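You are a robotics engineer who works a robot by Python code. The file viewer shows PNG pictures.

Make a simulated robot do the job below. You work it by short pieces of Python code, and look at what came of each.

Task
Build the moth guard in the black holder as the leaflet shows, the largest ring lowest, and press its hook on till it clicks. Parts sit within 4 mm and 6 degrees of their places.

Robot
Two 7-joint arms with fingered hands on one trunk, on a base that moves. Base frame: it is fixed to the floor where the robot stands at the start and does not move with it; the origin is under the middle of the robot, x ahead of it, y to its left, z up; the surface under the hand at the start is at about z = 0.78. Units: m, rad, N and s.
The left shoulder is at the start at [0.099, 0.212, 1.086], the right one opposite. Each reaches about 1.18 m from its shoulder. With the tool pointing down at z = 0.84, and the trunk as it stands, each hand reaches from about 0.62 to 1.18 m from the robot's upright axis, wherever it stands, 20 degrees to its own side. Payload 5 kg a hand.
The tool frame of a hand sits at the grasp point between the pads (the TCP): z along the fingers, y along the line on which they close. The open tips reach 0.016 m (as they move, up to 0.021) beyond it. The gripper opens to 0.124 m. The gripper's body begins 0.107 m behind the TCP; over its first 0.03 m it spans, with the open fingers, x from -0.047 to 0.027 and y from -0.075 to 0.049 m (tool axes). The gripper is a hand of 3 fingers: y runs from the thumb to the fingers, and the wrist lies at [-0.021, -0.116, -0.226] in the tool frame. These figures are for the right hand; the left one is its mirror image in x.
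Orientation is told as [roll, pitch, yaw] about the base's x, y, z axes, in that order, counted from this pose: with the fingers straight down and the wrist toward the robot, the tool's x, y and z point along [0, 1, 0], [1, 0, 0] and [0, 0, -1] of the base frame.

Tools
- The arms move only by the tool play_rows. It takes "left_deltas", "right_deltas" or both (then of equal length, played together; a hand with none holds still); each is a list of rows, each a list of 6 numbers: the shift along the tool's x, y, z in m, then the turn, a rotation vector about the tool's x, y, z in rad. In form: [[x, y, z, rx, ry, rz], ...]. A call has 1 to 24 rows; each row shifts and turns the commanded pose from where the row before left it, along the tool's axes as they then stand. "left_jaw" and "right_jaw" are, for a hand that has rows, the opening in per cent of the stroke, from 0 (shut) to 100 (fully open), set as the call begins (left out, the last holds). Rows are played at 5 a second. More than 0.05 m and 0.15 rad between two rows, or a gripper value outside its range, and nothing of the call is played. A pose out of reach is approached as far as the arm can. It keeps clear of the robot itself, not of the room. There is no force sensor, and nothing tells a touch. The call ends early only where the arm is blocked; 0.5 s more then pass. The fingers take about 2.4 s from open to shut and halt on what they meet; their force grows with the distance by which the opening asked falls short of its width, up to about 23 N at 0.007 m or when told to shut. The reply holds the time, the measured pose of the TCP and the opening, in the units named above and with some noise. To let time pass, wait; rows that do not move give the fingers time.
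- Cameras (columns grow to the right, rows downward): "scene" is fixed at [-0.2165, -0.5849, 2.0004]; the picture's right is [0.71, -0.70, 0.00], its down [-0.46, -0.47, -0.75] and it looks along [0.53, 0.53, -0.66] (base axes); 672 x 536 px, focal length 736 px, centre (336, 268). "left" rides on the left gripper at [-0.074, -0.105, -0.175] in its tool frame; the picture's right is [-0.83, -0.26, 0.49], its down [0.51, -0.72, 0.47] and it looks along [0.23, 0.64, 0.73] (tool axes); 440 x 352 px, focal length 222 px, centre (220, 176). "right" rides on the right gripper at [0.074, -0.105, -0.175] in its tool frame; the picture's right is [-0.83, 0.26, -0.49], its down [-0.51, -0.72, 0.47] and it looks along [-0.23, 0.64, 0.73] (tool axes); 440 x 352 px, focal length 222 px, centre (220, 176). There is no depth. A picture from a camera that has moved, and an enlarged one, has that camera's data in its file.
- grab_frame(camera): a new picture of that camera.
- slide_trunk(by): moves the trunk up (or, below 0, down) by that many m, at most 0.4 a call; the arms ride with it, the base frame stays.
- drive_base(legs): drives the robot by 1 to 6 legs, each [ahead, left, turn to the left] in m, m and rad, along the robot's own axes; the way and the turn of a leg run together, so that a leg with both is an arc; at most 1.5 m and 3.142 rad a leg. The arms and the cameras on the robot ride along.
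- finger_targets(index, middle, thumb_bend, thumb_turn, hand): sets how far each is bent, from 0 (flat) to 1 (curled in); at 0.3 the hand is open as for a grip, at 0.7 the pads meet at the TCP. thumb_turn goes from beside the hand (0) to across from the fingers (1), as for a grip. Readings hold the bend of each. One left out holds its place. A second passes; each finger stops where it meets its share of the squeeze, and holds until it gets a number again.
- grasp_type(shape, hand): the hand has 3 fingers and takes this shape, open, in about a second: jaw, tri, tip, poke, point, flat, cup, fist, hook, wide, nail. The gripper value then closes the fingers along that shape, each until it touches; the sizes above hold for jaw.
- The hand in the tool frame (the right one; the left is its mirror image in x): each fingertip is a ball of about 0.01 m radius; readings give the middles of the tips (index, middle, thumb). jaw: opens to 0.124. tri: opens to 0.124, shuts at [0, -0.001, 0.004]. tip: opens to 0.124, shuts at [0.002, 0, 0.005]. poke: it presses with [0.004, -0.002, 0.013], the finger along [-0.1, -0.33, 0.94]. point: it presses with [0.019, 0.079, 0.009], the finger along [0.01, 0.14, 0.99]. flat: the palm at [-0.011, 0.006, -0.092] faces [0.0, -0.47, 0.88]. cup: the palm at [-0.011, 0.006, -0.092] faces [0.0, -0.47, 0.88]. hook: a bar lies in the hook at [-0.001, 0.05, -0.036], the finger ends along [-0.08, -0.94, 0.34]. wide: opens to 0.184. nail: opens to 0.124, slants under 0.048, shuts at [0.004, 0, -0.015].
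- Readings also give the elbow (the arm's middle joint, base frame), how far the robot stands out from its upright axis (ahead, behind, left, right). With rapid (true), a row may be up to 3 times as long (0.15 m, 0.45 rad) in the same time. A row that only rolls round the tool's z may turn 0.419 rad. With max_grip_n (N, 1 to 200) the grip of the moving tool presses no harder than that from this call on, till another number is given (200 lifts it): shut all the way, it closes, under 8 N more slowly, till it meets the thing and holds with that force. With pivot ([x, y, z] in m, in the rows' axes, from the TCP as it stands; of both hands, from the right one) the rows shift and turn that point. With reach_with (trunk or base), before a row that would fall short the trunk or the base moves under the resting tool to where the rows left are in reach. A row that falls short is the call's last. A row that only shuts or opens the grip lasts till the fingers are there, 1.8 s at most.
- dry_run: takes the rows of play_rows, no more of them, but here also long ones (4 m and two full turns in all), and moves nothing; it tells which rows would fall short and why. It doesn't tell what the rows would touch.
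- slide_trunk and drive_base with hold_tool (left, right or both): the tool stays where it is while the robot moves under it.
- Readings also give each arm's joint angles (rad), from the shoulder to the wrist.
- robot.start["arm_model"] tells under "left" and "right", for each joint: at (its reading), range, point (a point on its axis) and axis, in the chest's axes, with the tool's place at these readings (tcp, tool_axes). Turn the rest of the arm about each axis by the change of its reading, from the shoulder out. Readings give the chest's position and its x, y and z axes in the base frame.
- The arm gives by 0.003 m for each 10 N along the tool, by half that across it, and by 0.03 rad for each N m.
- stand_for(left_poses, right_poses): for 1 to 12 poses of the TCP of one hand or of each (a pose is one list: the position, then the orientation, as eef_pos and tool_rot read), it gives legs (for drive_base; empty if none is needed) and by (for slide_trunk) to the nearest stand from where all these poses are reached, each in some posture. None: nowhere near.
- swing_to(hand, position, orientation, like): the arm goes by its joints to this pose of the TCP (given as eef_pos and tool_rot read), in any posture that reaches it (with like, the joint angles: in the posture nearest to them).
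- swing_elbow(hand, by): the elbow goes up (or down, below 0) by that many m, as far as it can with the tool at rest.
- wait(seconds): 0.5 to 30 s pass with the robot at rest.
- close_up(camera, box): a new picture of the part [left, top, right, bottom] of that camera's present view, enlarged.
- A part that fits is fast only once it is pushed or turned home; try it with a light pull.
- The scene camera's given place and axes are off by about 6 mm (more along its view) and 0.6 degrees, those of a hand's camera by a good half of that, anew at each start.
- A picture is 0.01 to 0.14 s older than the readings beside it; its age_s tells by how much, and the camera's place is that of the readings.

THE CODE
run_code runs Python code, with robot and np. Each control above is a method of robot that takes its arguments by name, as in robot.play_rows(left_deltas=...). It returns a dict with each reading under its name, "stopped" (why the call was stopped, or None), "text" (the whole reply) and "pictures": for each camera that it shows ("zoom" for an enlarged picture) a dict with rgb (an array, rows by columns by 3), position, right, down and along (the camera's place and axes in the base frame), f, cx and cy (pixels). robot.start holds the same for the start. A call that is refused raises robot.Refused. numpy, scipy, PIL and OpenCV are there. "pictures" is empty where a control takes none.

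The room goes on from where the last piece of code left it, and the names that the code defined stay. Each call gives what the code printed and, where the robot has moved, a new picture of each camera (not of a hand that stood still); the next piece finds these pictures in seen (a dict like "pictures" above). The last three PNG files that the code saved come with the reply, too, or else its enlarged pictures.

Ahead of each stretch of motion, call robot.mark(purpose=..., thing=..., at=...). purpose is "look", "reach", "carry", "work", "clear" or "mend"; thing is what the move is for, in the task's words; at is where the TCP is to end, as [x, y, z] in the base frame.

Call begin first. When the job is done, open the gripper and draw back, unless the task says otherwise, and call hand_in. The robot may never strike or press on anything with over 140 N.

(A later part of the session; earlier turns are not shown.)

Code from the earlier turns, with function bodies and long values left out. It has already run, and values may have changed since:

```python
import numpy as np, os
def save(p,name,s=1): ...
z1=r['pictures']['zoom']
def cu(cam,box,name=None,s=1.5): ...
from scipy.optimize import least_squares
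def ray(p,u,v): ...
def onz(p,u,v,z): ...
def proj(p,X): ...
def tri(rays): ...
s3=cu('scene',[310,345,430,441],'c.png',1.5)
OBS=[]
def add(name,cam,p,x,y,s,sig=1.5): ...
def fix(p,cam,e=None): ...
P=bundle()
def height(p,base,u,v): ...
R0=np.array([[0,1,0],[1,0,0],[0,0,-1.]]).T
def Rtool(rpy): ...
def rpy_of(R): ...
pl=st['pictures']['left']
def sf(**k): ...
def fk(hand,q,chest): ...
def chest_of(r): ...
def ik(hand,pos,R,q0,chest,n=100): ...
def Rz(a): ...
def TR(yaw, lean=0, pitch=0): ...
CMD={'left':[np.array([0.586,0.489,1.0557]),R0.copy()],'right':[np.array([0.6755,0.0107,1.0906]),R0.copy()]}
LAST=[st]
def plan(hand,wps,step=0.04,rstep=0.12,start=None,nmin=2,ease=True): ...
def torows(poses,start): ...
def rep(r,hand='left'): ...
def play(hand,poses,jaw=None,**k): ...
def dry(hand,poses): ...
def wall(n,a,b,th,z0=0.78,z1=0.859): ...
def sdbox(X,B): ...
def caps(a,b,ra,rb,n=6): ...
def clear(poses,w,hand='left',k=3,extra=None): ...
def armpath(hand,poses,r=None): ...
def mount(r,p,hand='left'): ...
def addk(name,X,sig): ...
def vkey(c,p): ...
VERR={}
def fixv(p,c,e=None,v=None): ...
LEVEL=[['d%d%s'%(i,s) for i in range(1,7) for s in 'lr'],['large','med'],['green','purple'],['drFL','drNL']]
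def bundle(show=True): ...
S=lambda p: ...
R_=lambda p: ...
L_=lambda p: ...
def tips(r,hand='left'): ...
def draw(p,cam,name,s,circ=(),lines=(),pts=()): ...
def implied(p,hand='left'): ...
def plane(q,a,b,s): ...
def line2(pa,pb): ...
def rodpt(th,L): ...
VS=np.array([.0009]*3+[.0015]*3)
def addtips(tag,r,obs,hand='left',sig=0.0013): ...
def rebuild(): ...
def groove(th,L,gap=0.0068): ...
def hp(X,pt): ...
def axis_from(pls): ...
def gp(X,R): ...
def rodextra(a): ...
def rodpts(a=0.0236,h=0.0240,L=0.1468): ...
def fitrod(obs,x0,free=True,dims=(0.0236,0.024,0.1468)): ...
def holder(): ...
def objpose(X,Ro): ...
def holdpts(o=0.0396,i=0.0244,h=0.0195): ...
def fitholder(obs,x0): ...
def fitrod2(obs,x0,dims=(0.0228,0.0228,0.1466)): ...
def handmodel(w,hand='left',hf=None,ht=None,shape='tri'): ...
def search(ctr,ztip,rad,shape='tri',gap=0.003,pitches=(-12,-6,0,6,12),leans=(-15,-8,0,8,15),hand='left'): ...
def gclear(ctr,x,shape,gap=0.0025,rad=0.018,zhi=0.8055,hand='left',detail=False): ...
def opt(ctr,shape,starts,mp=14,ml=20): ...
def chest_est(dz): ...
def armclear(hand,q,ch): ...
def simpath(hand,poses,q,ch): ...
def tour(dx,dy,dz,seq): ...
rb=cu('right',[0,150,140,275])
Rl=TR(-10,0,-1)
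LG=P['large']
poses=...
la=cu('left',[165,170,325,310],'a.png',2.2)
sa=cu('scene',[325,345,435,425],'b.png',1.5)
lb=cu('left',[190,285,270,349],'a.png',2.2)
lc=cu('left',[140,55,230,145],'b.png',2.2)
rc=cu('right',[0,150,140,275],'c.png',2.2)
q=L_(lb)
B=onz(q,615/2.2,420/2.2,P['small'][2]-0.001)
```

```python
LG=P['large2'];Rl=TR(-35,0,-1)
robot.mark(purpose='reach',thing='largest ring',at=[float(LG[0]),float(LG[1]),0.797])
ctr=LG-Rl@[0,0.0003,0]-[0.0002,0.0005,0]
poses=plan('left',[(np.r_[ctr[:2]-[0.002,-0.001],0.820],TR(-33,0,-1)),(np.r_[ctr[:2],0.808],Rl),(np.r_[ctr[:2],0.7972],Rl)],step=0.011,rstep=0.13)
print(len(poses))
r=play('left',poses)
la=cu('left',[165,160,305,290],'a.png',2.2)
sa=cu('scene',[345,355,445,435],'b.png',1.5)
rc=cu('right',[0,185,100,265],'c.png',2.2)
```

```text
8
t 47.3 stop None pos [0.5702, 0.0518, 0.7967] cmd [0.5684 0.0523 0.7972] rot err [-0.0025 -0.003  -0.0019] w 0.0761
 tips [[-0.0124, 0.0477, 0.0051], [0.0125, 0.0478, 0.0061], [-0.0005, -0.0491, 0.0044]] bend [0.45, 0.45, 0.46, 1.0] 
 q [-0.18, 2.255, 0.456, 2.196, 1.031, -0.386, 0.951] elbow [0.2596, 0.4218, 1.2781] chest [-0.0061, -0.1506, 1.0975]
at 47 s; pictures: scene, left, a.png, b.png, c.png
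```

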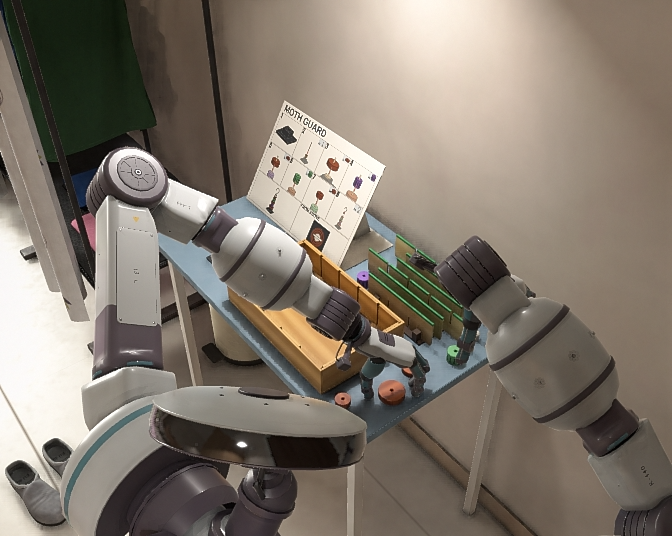

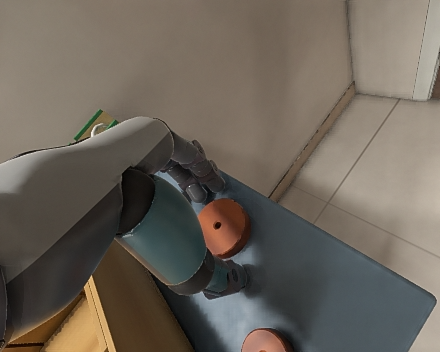

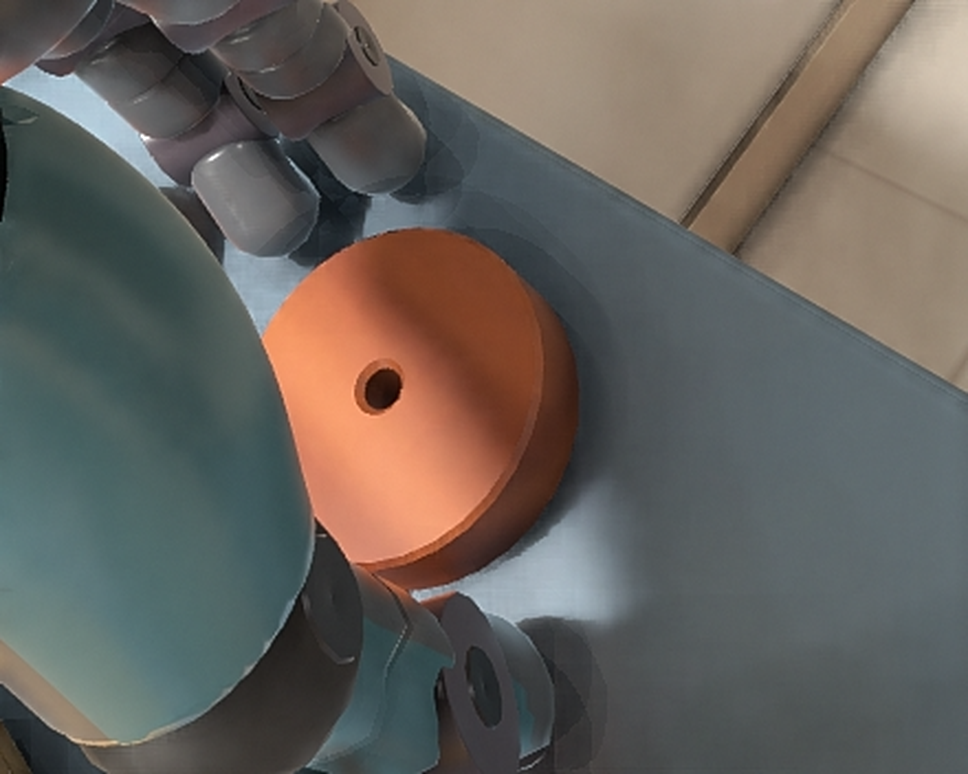

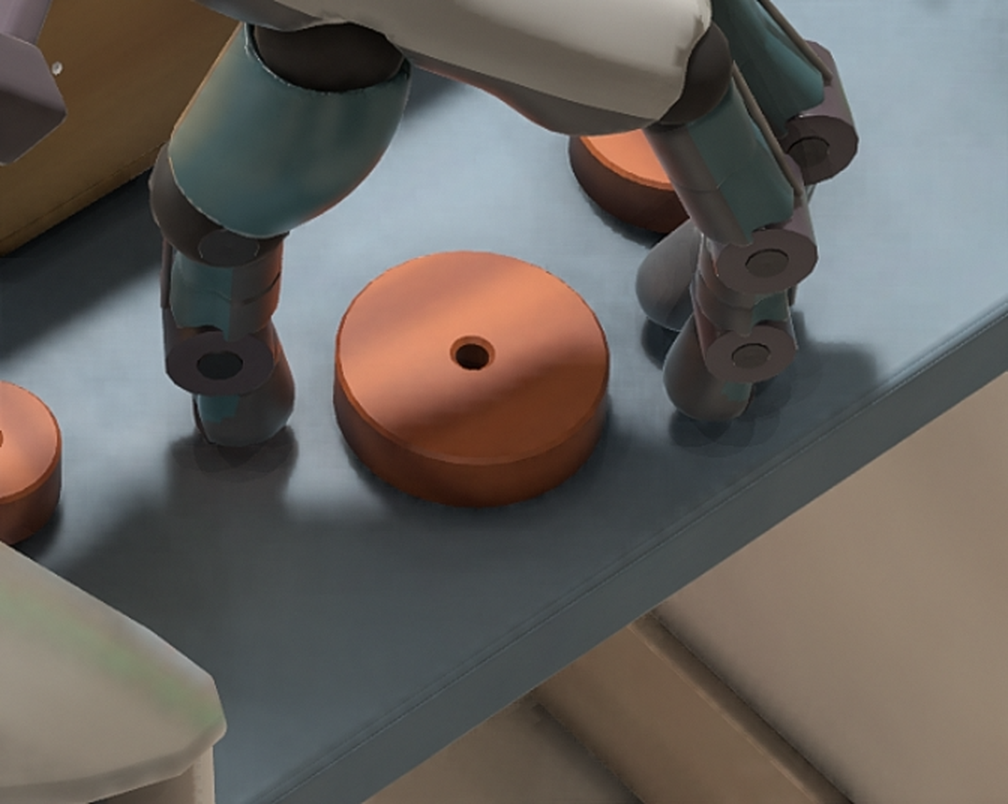

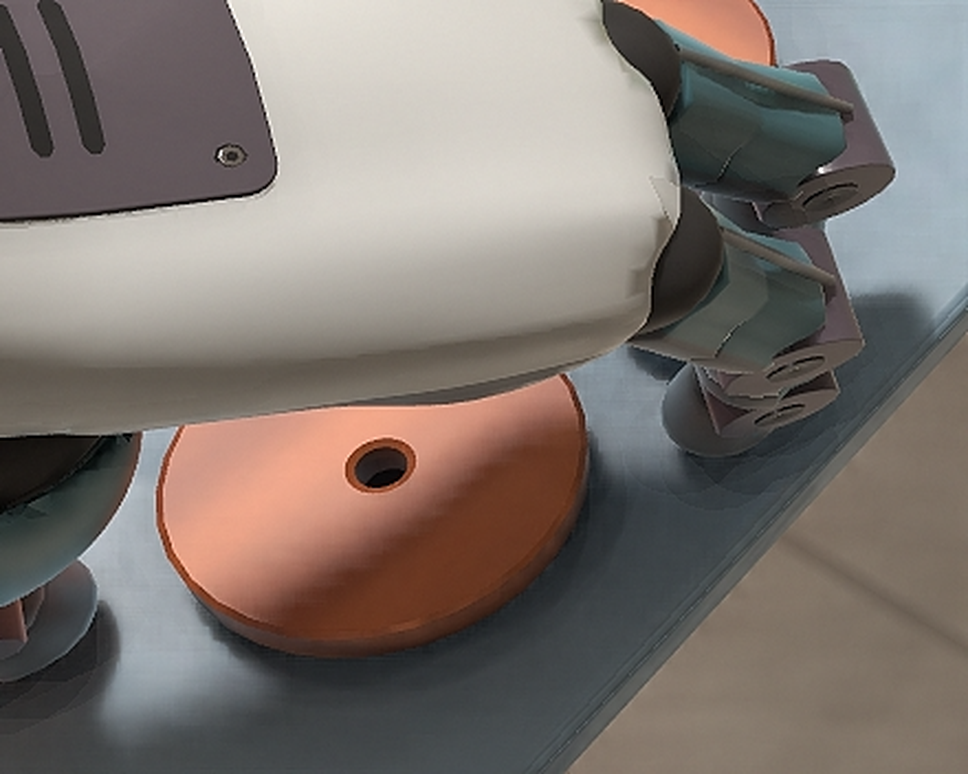

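```python
print('ring',tri([ray(L_(la),379/2.2,387/2.2),ray(S(sa),472/1.5,353/1.5),ray(R_(rc),381/2.2,464/2.2)]))
print('index',tri([ray(L_(la),379/2.2,148/2.2),ray(S(sa),705/1.5,382/1.5),ray(R_(rc),712/2.2,408/2.2)]))
print('middle',tri([ray(L_(la),270/2.2,210/2.2),ray(S(sa),677/1.5,290/1.5)]))
print('thumb',tri([ray(L_(la),495/2.2,690/2.2),ray(S(sa),249/1.5,402/1.5)]))
print(tips(LAST[-1]), fk('left',LAST[-1]['left_joint angles'],chest_of(LAST[-1]))[0], implied(la)[0])
```

```text
ring (array([0.5683, 0.0529, 0.7979]), [0.0013, 0.001, 0.0009])
index (array([0.6002, 0.0163, 0.7934]), [0.0015, 0.0017, 0.0015])
middle (array([0.6169, 0.0365, 0.7922]), [0.0011, 0.0011])
thumb (array([0.5305, 0.0808, 0.7886]), [0.0004, 0.0004])
[[0.6023 0.0143 0.7926]
 [0.6166 0.0346 0.7915]
 [0.5297 0.0794 0.7913]] [0.5696 0.052  0.7978] [0.5715 0.0527 0.7975]
at 47 s; pictures: none, as the robot has not moved
```

```python
c=CMD['left']
r=play('left',[(c[0]+[-0.0005,0.0003,-0.0003],c[1])],jaw=0,max_grip_n=10)
la=cu('left',[165,160,305,290],'a.png',2.2)
sa=cu('scene',[345,355,445,435],'b.png',1.5)
```

```text
t 49.1 stop None pos [0.5683, 0.0525, 0.797] cmd [0.5679 0.0526 0.7969] rot err [-0.0005 -0.003  -0.0019] w 0.048
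 tips [[-0.0118, 0.0321, 0.0053], [0.012, 0.0315, 0.0049], [0.0, -0.0398, 0.0054]] bend [0.56, 0.56, 0.53, 1.0] 
 q [-0.176, 2.255, 0.452, 2.197, 1.037, -0.386, 0.949] elbow [0.2594, 0.4197, 1.2792] chest [-0.0064, -0.1503, 1.0976]
at 49 s; pictures: scene, left, a.png, b.png
```

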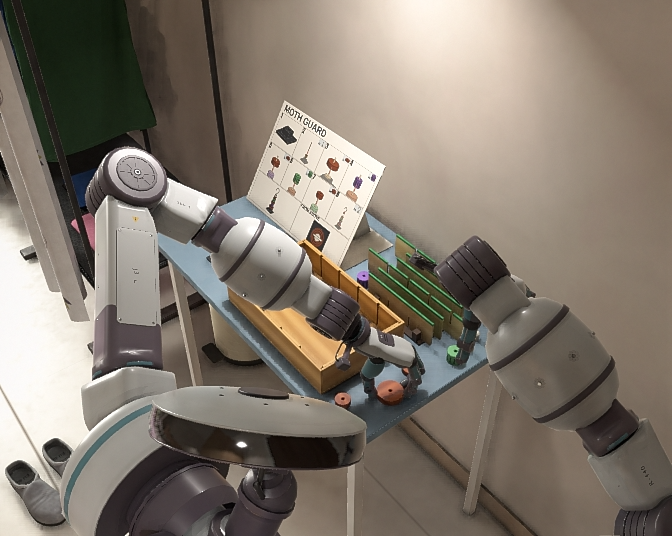

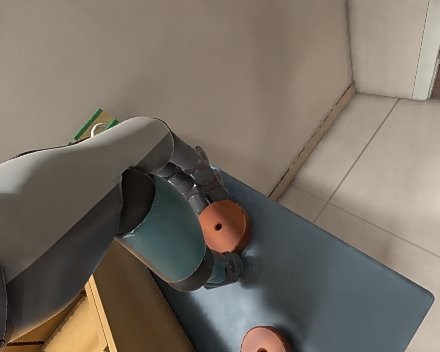

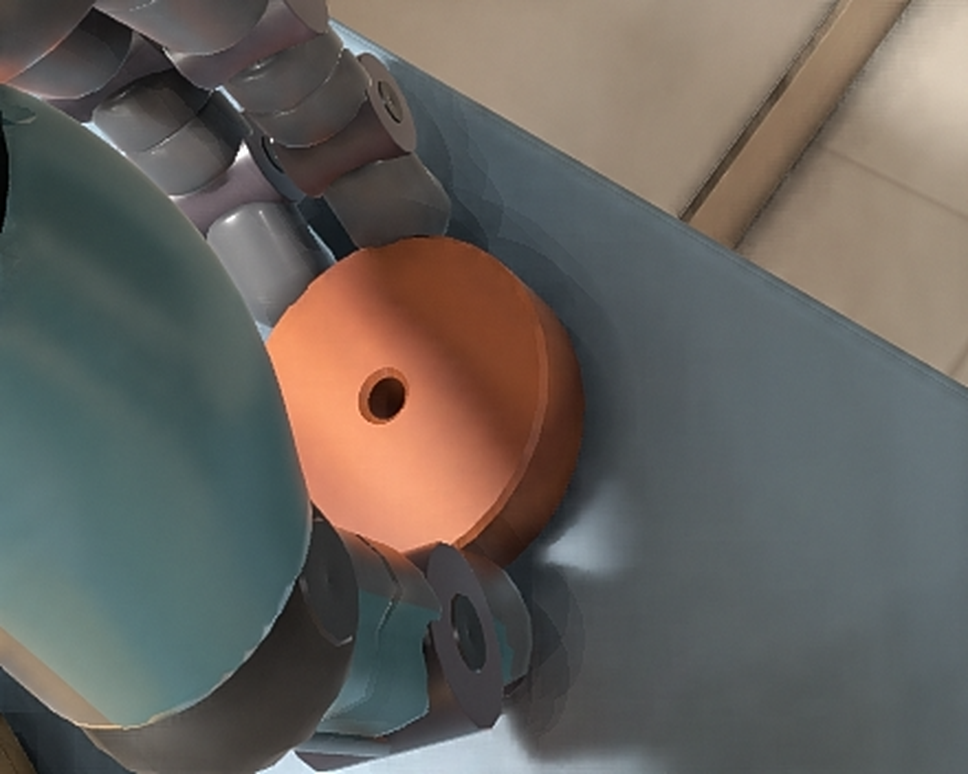

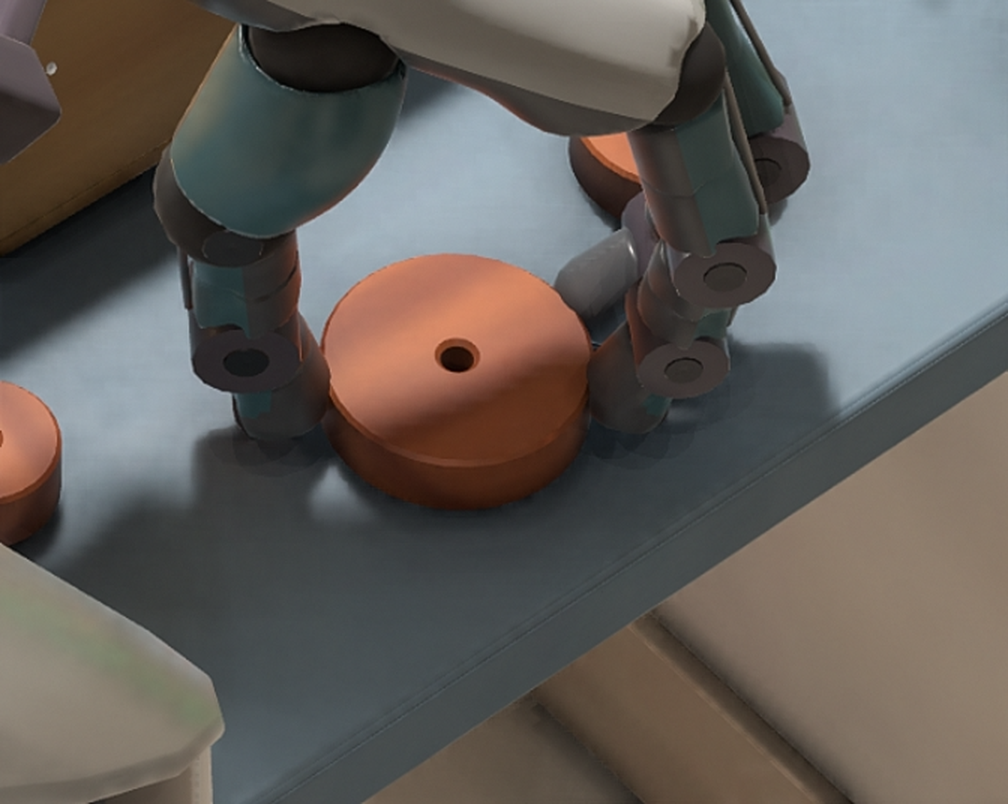

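```python
TIP=P['tip']
robot.mark(purpose='carry',thing='largest ring',at=[float(TIP[0]),float(TIP[1]),0.85])
c=CMD['left']
hole=tri([ray(L_(la),384/2.2,395/2.2),ray(S(sa),457/1.5,355/1.5)]);print(hole); hin=c[1].T@(hole[0]-c[0]);print(hin)
Rp=TR(-32,0,0)
def ringextra(rad,h,z0=0): return np.array([[ (rad-h/2)*np.cos(a),(rad-h/2)*np.sin(a),z0+h/2,h/2*1.3] for a in np.linspace(0,6.28,12)])
end=TIP+[0,0,0.016+0.022]-Rp@hin
poses=plan('left',[(c[0]+[0,0,0.03],c[1]),(c[0]+[0,0.025,0.10],c[1]),(np.array([0.58,0.33,0.975]),TR(-33)),(end+[-0.003,-0.05,0.008],Rp),(end,Rp)],step=0.042)
print(len(poses),clear(poses[2:],0.05,extra=ringextra(0.029,0.016)),simpath('left',poses,LAST[-1]['left_joint angles'],chest_of(LAST[-1])))
r=play('left',poses)
la=cu('left',[170,175,320,295],'a.png',2.2)
sa=cu('scene',[170,175,290,285],'b.png',1.5)
```

```text
(array([0.5667, 0.0544, 0.797 ]), [0.0005, 0.0005])
[ 0.0007 -0.002  -0.0001]
19 [('rod', (0.0214, 16, [0.009, -0.019, 0.008])), ('dr2', (0.0436, 1, [0.018, -0.011, 0.008])), ('dr3', (0.0819, 2, [0.0, -0.036, 0.003]))] (array([ 0.0446,  1.8874,  0.3865,  0.9891,  2.4838, -1.2063, -1.1158]), np.float64(0.000199476623292664), (0.121, 'dr2'))
t 53.4 stop None pos [0.5988, 0.6521, 0.9709] cmd [0.5995 0.6506 0.9719] rot err [-0.003  -0.001   0.0045] w 0.046
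 tips [[-0.0137, 0.0308, 0.0049], [0.012, 0.0315, 0.0049], [-0.0002, -0.0386, 0.0043]] bend [0.56, 0.56, 0.52, 1.0] 
 q [0.016, 1.873, 0.442, 0.983, 2.456, -1.222, -1.11] elbow [0.1271, 0.5127, 1.1943] chest [-0.0062, -0.1504, 1.0979]
at 53 s; pictures: scene, left, a.png, b.png
```

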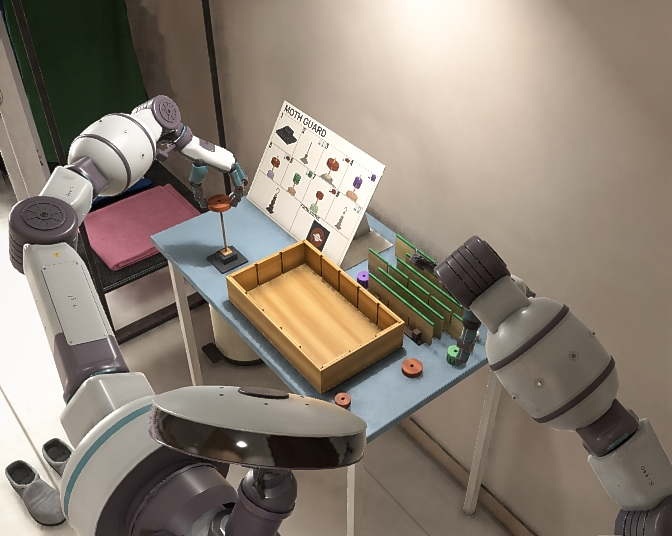

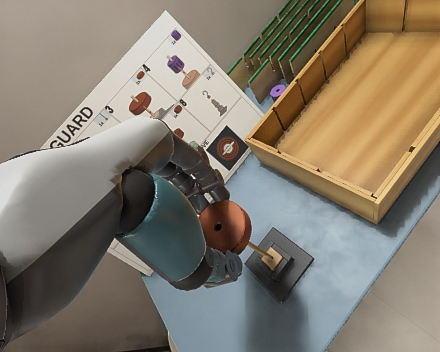

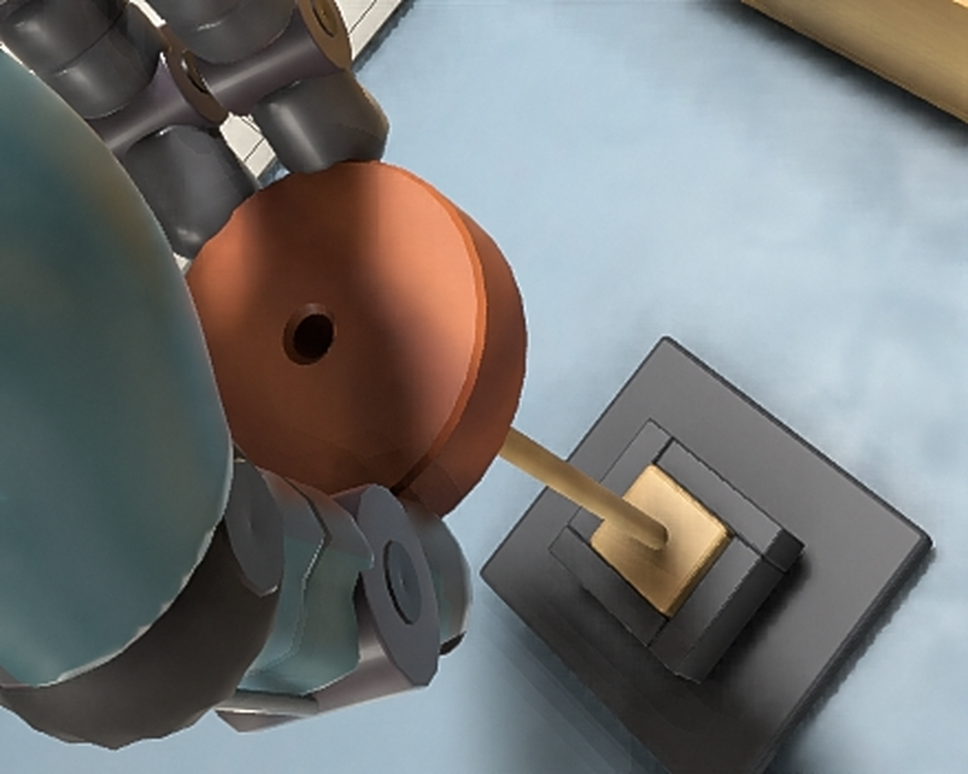

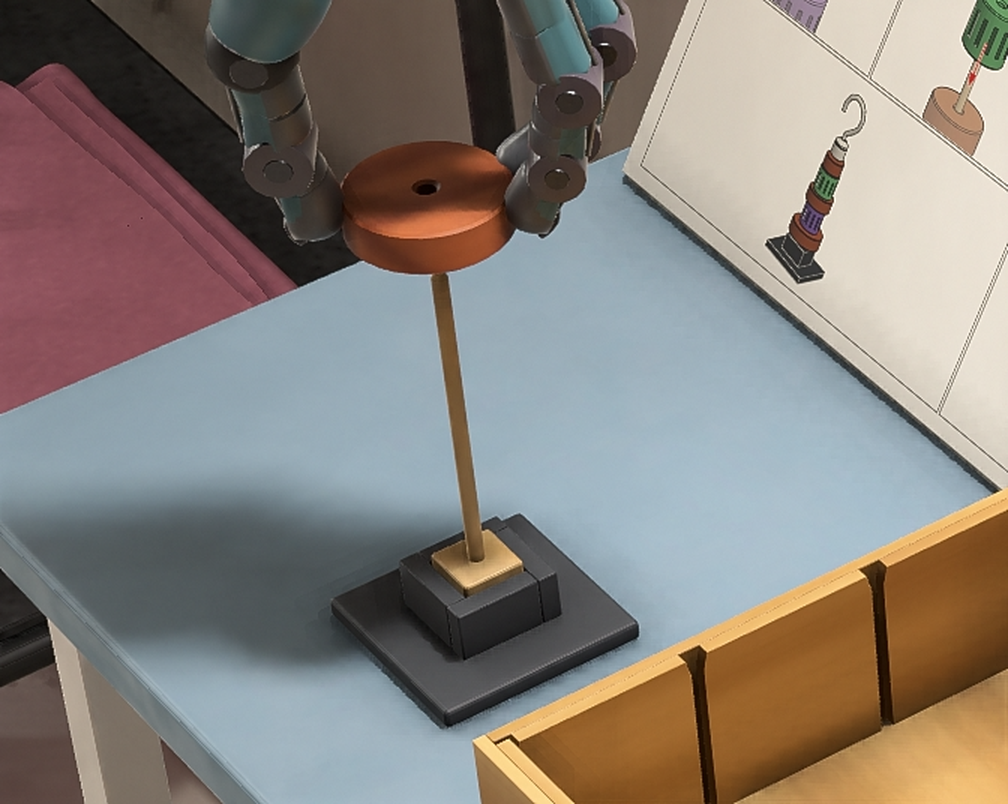

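```python
def viewfit(p,cam,s,d):
    def res(v):
        q=fixv(p,cam,None,v); return np.concatenate([(proj(q,P[n] if isinstance(n,str) else np.array(n))*s-uv)/1.5 for n,uv in d.items()]+[v/VS])
    o=least_squares(res,np.zeros(6),x_scale=0.001); VERR[vkey(cam,p)]=o.x; print('view',o.x,'rms',np.sqrt(np.mean(o.fun[:-6]**2))*1.5)
HC=np.mean([P['hoFR'],P['hoNR']],0)+Rz(-6.3)@[0,0.02,0]; print(HC,P['root'])
HD={k:HC+Rz(-6.3)@v for k,v in holdpts(0.04,0.0246,0.019).items()}
for k,v in HD.items(): P['H'+k]=v
viewfit(la,'left',2.2,dict(HoFR=(650,420),HoNR=(783,532),HoNL=(678,676),HoFL=(548,551),HbNR=(804,547),root=(657,537)))
hole,e=tri([ray(L_(la),309/2.2,333/2.2),ray(S(sa),426/1.5,187/1.5)]);print(hole,e,'off',hole-TIP,'tip px',proj(S(sa),TIP)*1.5)
def circle(c,r,ax=(0,0,1),n=60):
    ax=np.array(ax,float);ax/=np.linalg.norm(ax);u=np.cross(ax,[1,0,0]);u/=np.linalg.norm(u);v=np.cross(ax,u)
    return [c+r*(np.cos(a)*u+np.sin(a)*v) for a in np.linspace(0,2*np.pi,n)]
def cyl(top,r,h,ax=(0,0,1)):
    a=np.array(ax,float);a/=np.linalg.norm(a)
    return [circle(top,r-0.001,a),circle(top-a*(h-0.001),r,a),circle(top,0.0047,a),[top,top-a*h]]
ln=cyl(hole,0.029,0.016)+[[P['root'],TIP]]
draw(la,'left','a.png',2.2,lines=ln);draw(sa,'scene','b.png',1.5,lines=ln)
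```

```text
[0.5973 0.651  0.8096] [0.5982 0.6521 0.811 ]
view [ 0.0005 -0.0007  0.0004 -0.0003 -0.0001 -0.    ] rms 1.9670990184891042
[0.5984 0.6529 0.9696] [0.0006, 0.0006] off [0.0003 0.0006 0.0355] tip px [438.8205 273.2083]
at 53 s; pictures: a.png, b.png
```

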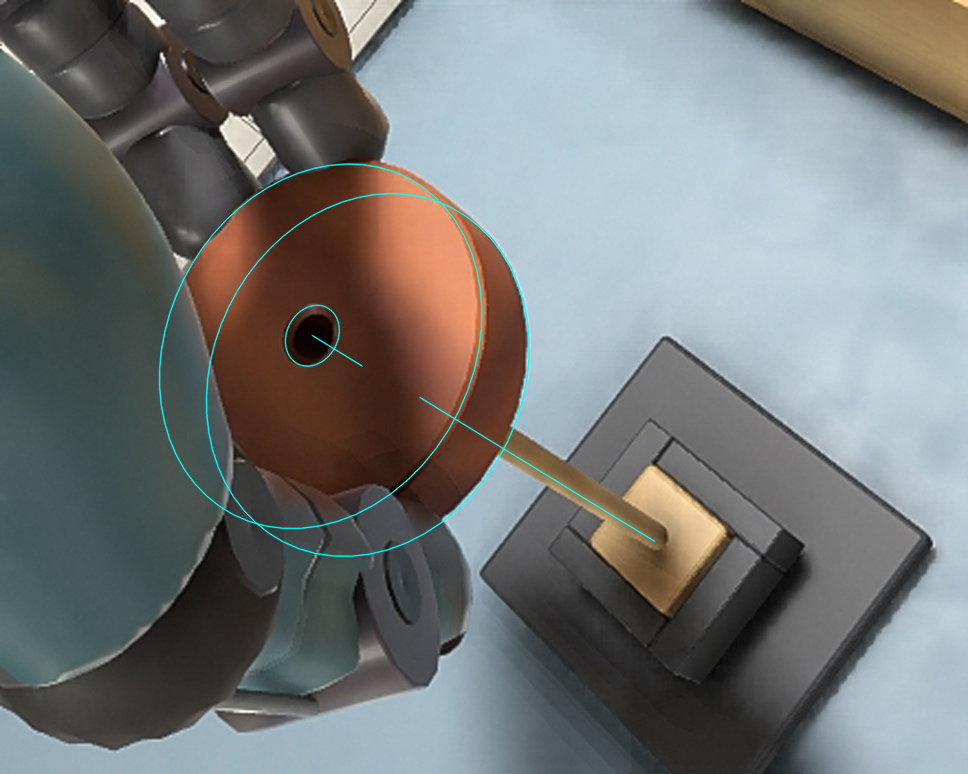

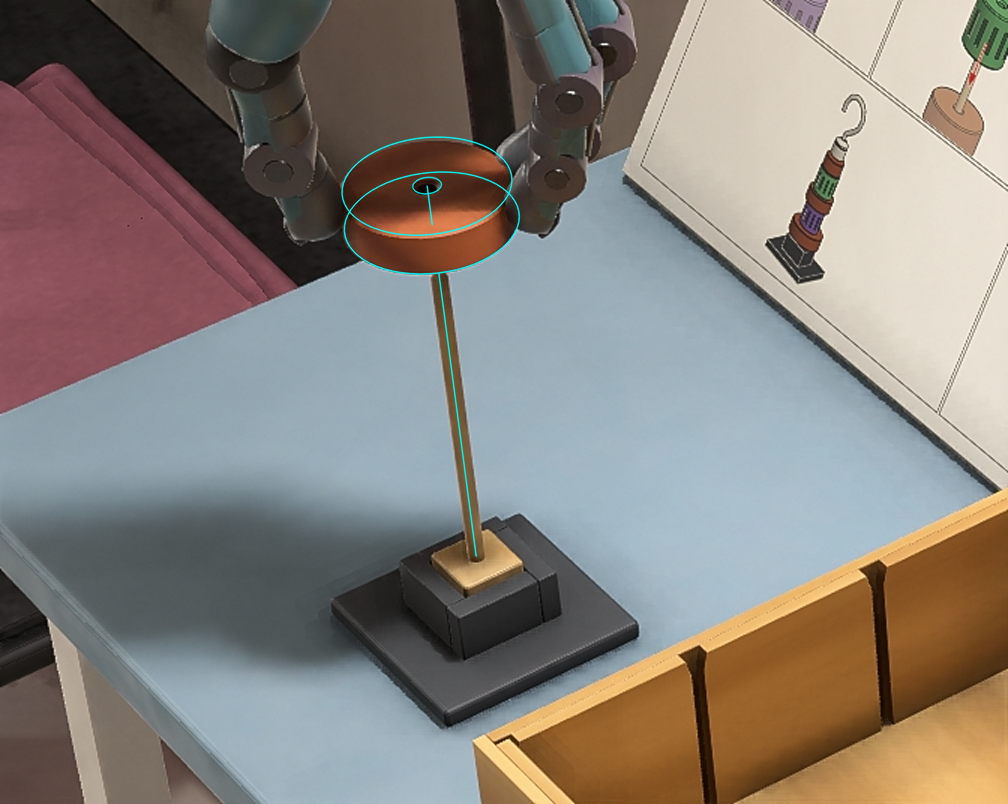

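```python
c=CMD['left']; p0=c[0]+[-0.0003,-0.001,0]
r=play('left',[(p0-[0,0,d],c[1]) for d in (0.006,0.013,0.018,0.022,0.026,0.030)])
la=cu('left',[170,175,320,295],'a.png',2.2)
sa=cu('scene',[170,175,290,285],'b.png',1.5)
```

```text
t 55.0 stop None pos [0.5986, 0.6503, 0.9412] cmd [0.5992 0.6496 0.9419] rot err [-0.001  -0.001   0.0005] w 0.047
 tips [[-0.0125, 0.0308, 0.0052], [0.012, 0.0315, 0.0049], [-0.0015, -0.0393, 0.0041]] bend [0.56, 0.56, 0.54, 1.0] 
 q [-0.014, 1.852, 0.443, 1.007, 2.454, -1.18, -1.122] elbow [0.1266, 0.5174, 1.1842] chest [-0.0061, -0.1503, 1.0979]
at 55 s; pictures: scene, left, a.png, b.png
```

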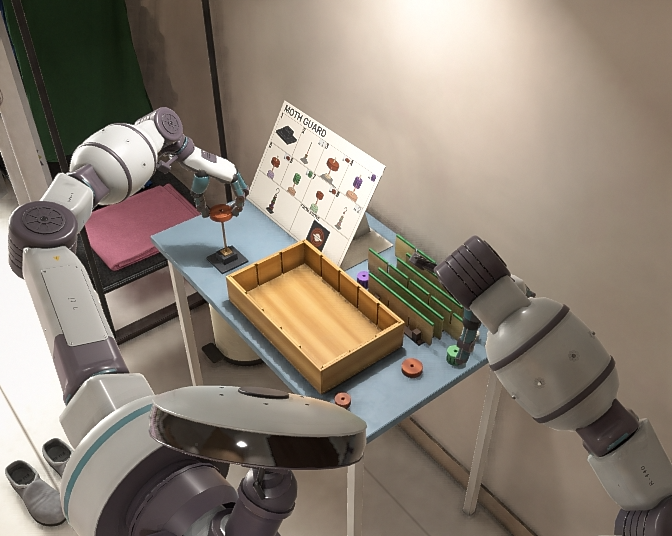

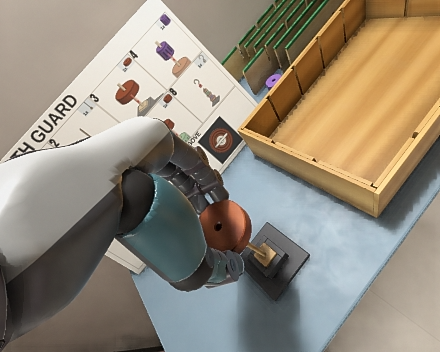

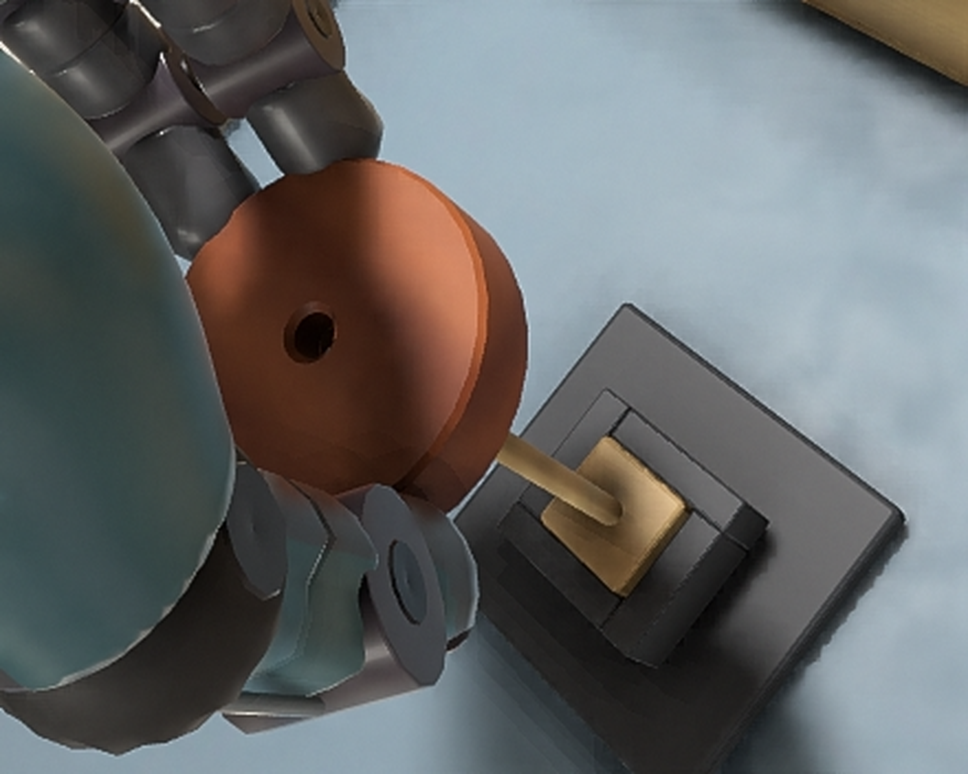

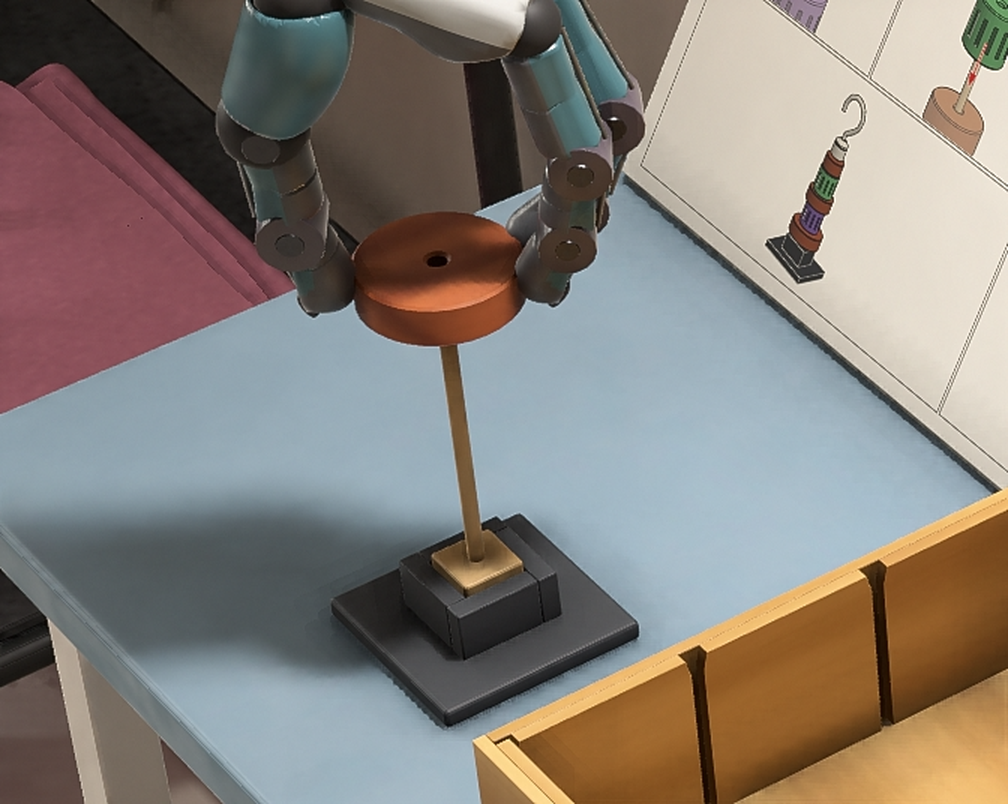

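```python
c=CMD['left']
r=play('left',plan('left',[(np.r_[c[0][:2],0.855],c[1])],step=0.016))
la=cu('left',[150,150,310,290],'a.png',2.2)
sa=cu('scene',[170,180,290,285],'b.png',1.5)
```

```text
t 56.9 stop None pos [0.6002, 0.6496, 0.8544] cmd [0.5992 0.6496 0.855 ] rot err [-0.004   0.001   0.0025] w 0.0462
 tips [[-0.0129, 0.0311, 0.0044], [0.012, 0.0315, 0.0049], [0.0002, -0.039, 0.0044]] bend [0.56, 0.56, 0.52, 1.0] 
 q [-0.173, 1.829, 0.459, 1.026, 2.531, -1.061, -1.211] elbow [0.1297, 0.5203, 1.1611] chest [-0.0054, -0.1509, 1.0986]
at 57 s; pictures: scene, left, a.png, b.png
```

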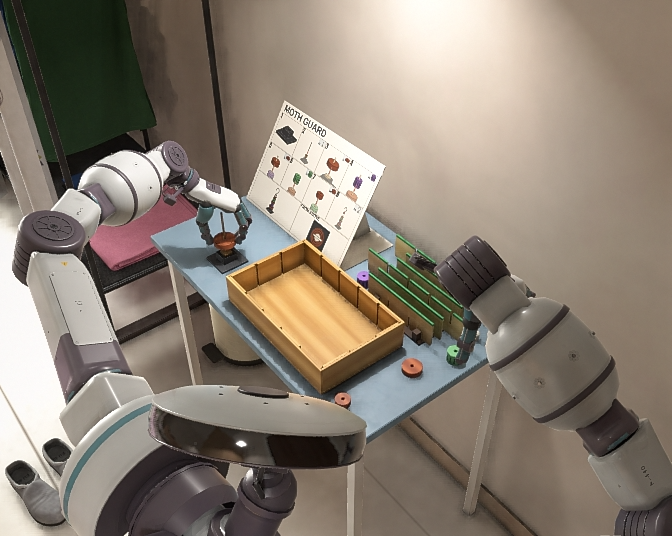

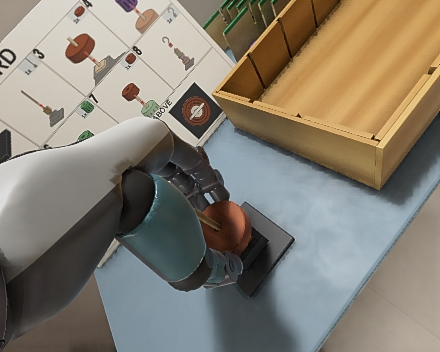

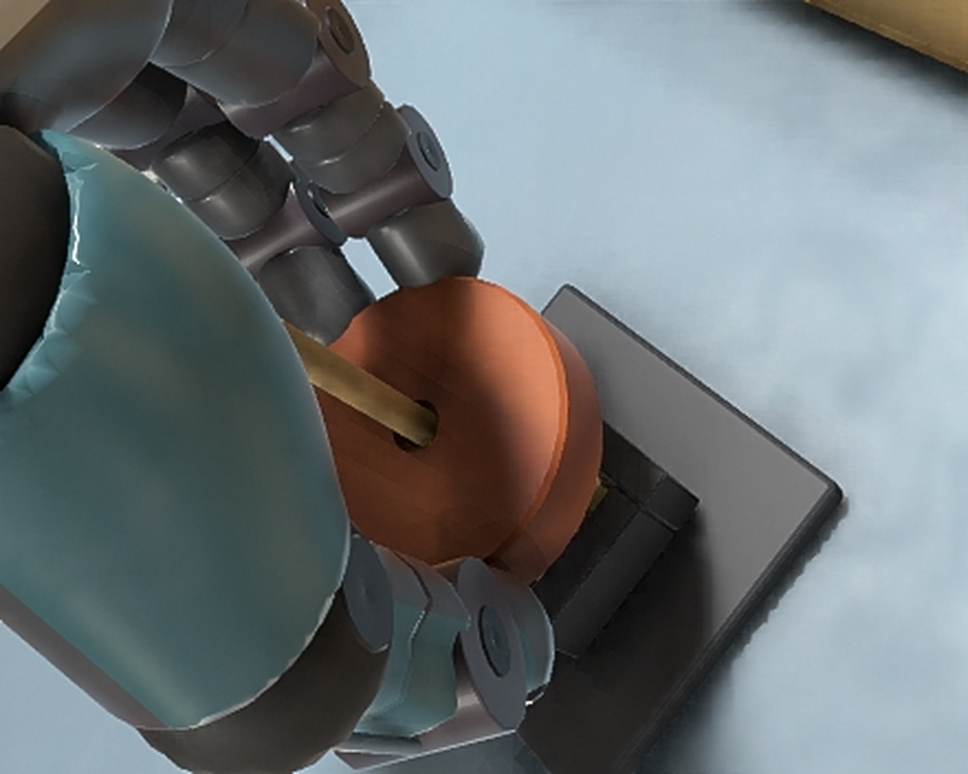

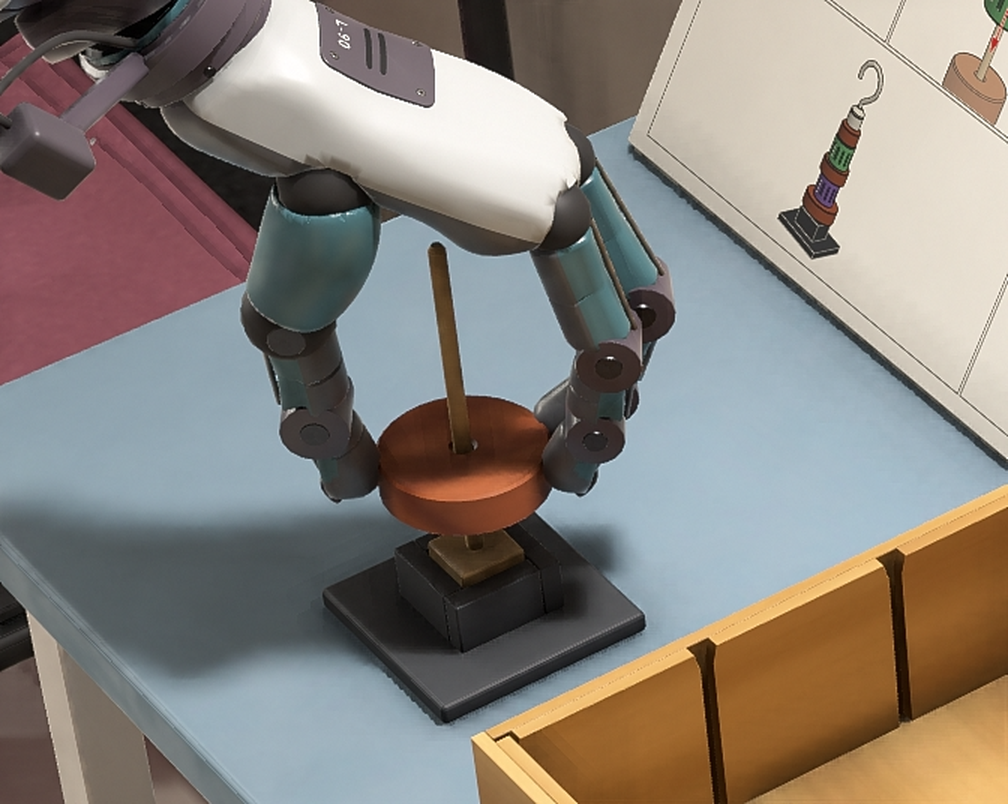

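```python
c=CMD['left']
r=play('left',[(c[0]-[0,0,0.004],c[1]),(c[0]-[0,0,0.007],c[1])])
robot.mark(purpose='clear',thing='largest ring',at=[0.60,0.64,0.975])
c=CMD['left']
poses=[tuple(c),tuple(c)]+plan('left',[(c[0]+[0,0,0.09],TR(-38)),(np.array([0.61,0.625,0.975]),TR(-45))],step=0.03)
r=play('left',poses,jaw=52)
la=cu('left',[170,195,330,330],'a.png',2.2)
sa=cu('scene',[180,200,280,280],'b.png',1.5)
lb=cu('left',[215,65,325,153],'c.png',2.2)
```

```text
t 57.8 stop None pos [0.5997, 0.6507, 0.8472] cmd [0.5992 0.6496 0.848 ] rot err [-0.002   0.003   0.0025] w 0.0462
 tips [[-0.0129, 0.0311, 0.0044], [0.012, 0.0315, 0.0049], [0.0002, -0.039, 0.0044]] bend [0.56, 0.56, 0.52, 1.0] 
 q [-0.19, 1.827, 0.464, 1.026, 2.539, -1.051, -1.22] elbow [0.1332, 0.5189, 1.1611] chest [-0.0055, -0.151, 1.0986]
t 61.2 stop None pos [0.6088, 0.6259, 0.9746] cmd [0.61  0.625 0.975] rot err [-0.003   0.008   0.0016] w 0.0646
 tips [[-0.0128, 0.041, 0.0046], [0.0115, 0.0419, 0.0054], [-0.0003, -0.0437, 0.0042]] bend [0.49, 0.49, 0.48, 1.0] 
 q [-0.105, 1.932, 0.508, 0.922, 2.562, -1.332, -1.323] elbow [0.1595, 0.5021, 1.2047] chest [-0.0067, -0.1511, 1.0992]
at 61 s; pictures: scene, left, a.png, b.png, c.png
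```

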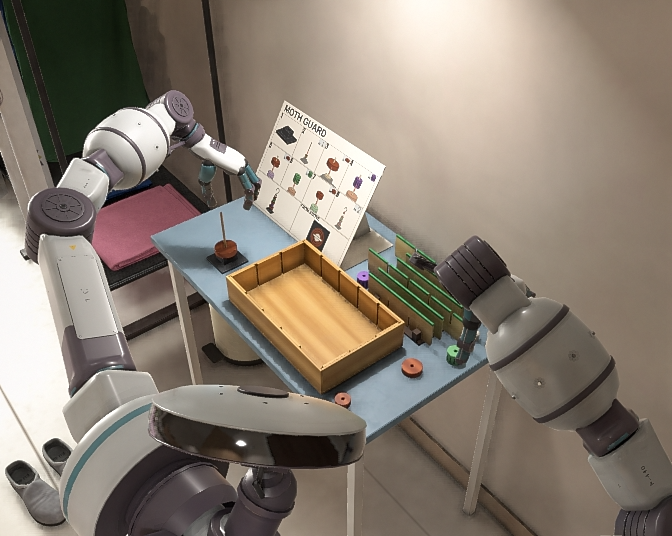

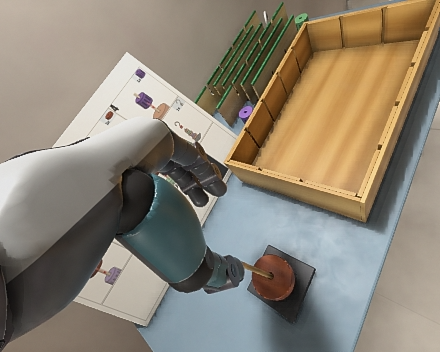

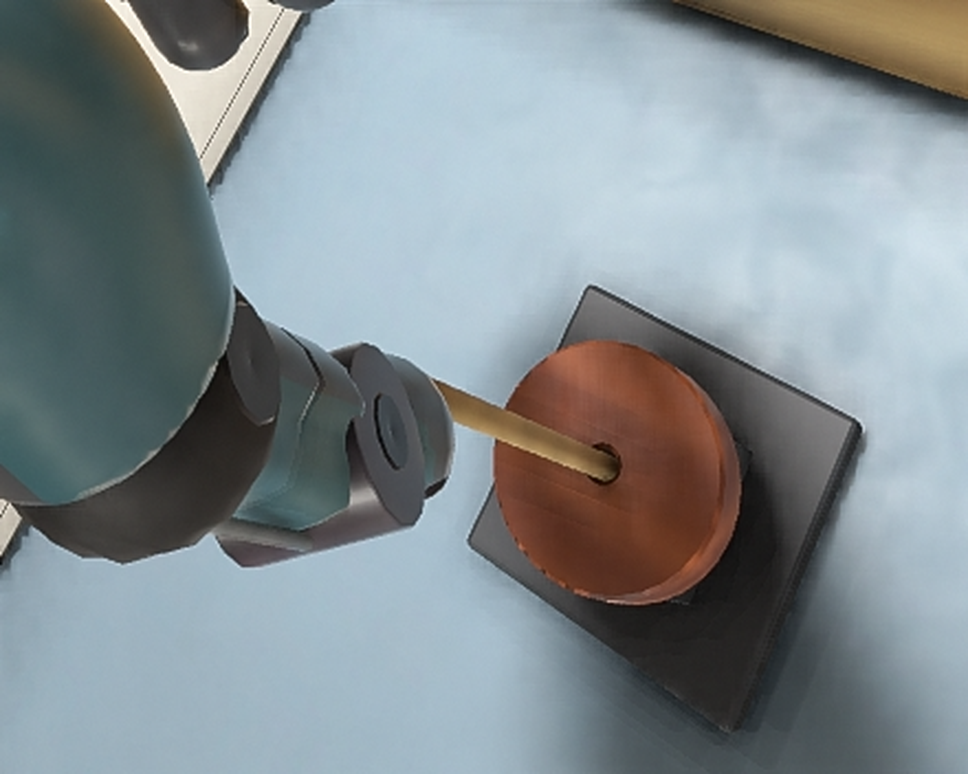

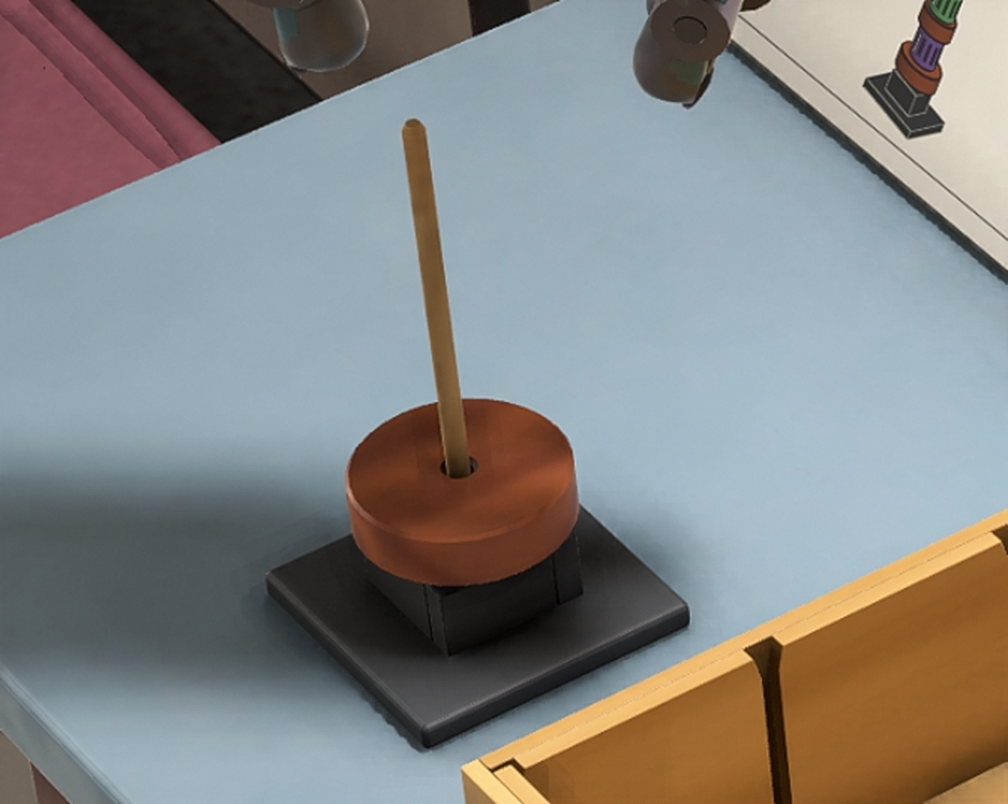

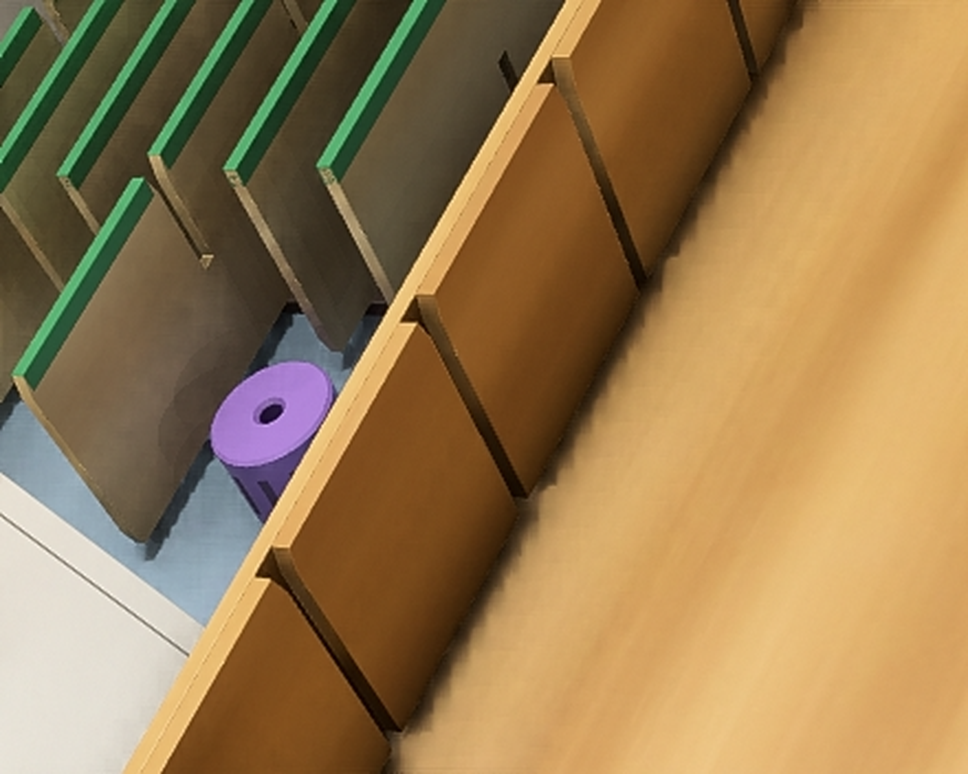

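```python
print('ring top',height(S(sa),TIP,458/1.5,466/1.5),'tip',proj(S(sa),TIP)*1.5)
for n,xy in dict(purple=(269,410),d1l=(323,166),d2l=(230,167),d4l=(63,174),d3l=(19,375)).items(): add(n,'left',lb,*xy,2.2)
bundle(show=['purple','d1l','d2l','d3l','tip']);rebuild()
p4=dict([o[2] for o in OBS if o[0]=='rodfoot' and o[1]=='left'][0]);p4.update(f=221.5,cx=220.,cy=176.)
sl=cu('scene',[335,150,405,275],'a.png',1.5)
lf=cu('left',[100,40,260,168],'b.png',2.2)
print('top right',tri([ray(S(z1),797/1.5,342/1.5),ray(L_(pl),219.5,53.5),ray(L_(p4),98,270)]))
print('bottom right',onz(L_(p4),380,335,0.783),onz(L_(p4),379,335,0.786))
print('drawer wall',[onz(L_(lb),x/2.2,y/2.2,0.8565) for x,y in [(567,0),(124,772)]])
```

```text
ring top (np.float64(0.8267056404337837), [0.0001, 0.0001]) tip [414.3881 124.3321]
rms 0.5337838580091826 max 2.434642566986971 {'scene': array([ 0.0003, -0.0003, -0.0102,  0.0102, -0.0049,  0.0015]), 'right': array([-0.0043,  0.0011,  0.0021,  0.0017, -0.002 , -0.0056]), 'left': array([ 0.0006, -0.0021, -0.0047,  0.0001,  0.0009,  0.0043])}
d1l [0.758  0.3005 0.8566] [0.0007 0.0005 0.0009]
d2l [0.7877 0.2971 0.8569] [0.0007 0.0005 0.0009]
d3l [0.8258 0.3634 0.8565] [0.0008 0.0006 0.0009]
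purple [0.7809 0.3376 0.8105] [0.0007 0.0006 0.0009]
tip [0.598  0.6521 0.9342] [0.0013 0.0015 0.0016]
top right (array([0.9057, 0.393 , 1.0435]), [0.0012, 0.0008, 0.0007])
bottom right [0.7562 0.4067 0.783 ] [0.7568 0.4066 0.786 ]
drawer wall [array([0.7086, 0.2546, 0.8565]), array([0.7351, 0.479 , 0.8565])]
at 61 s; pictures: a.png, b.png
```

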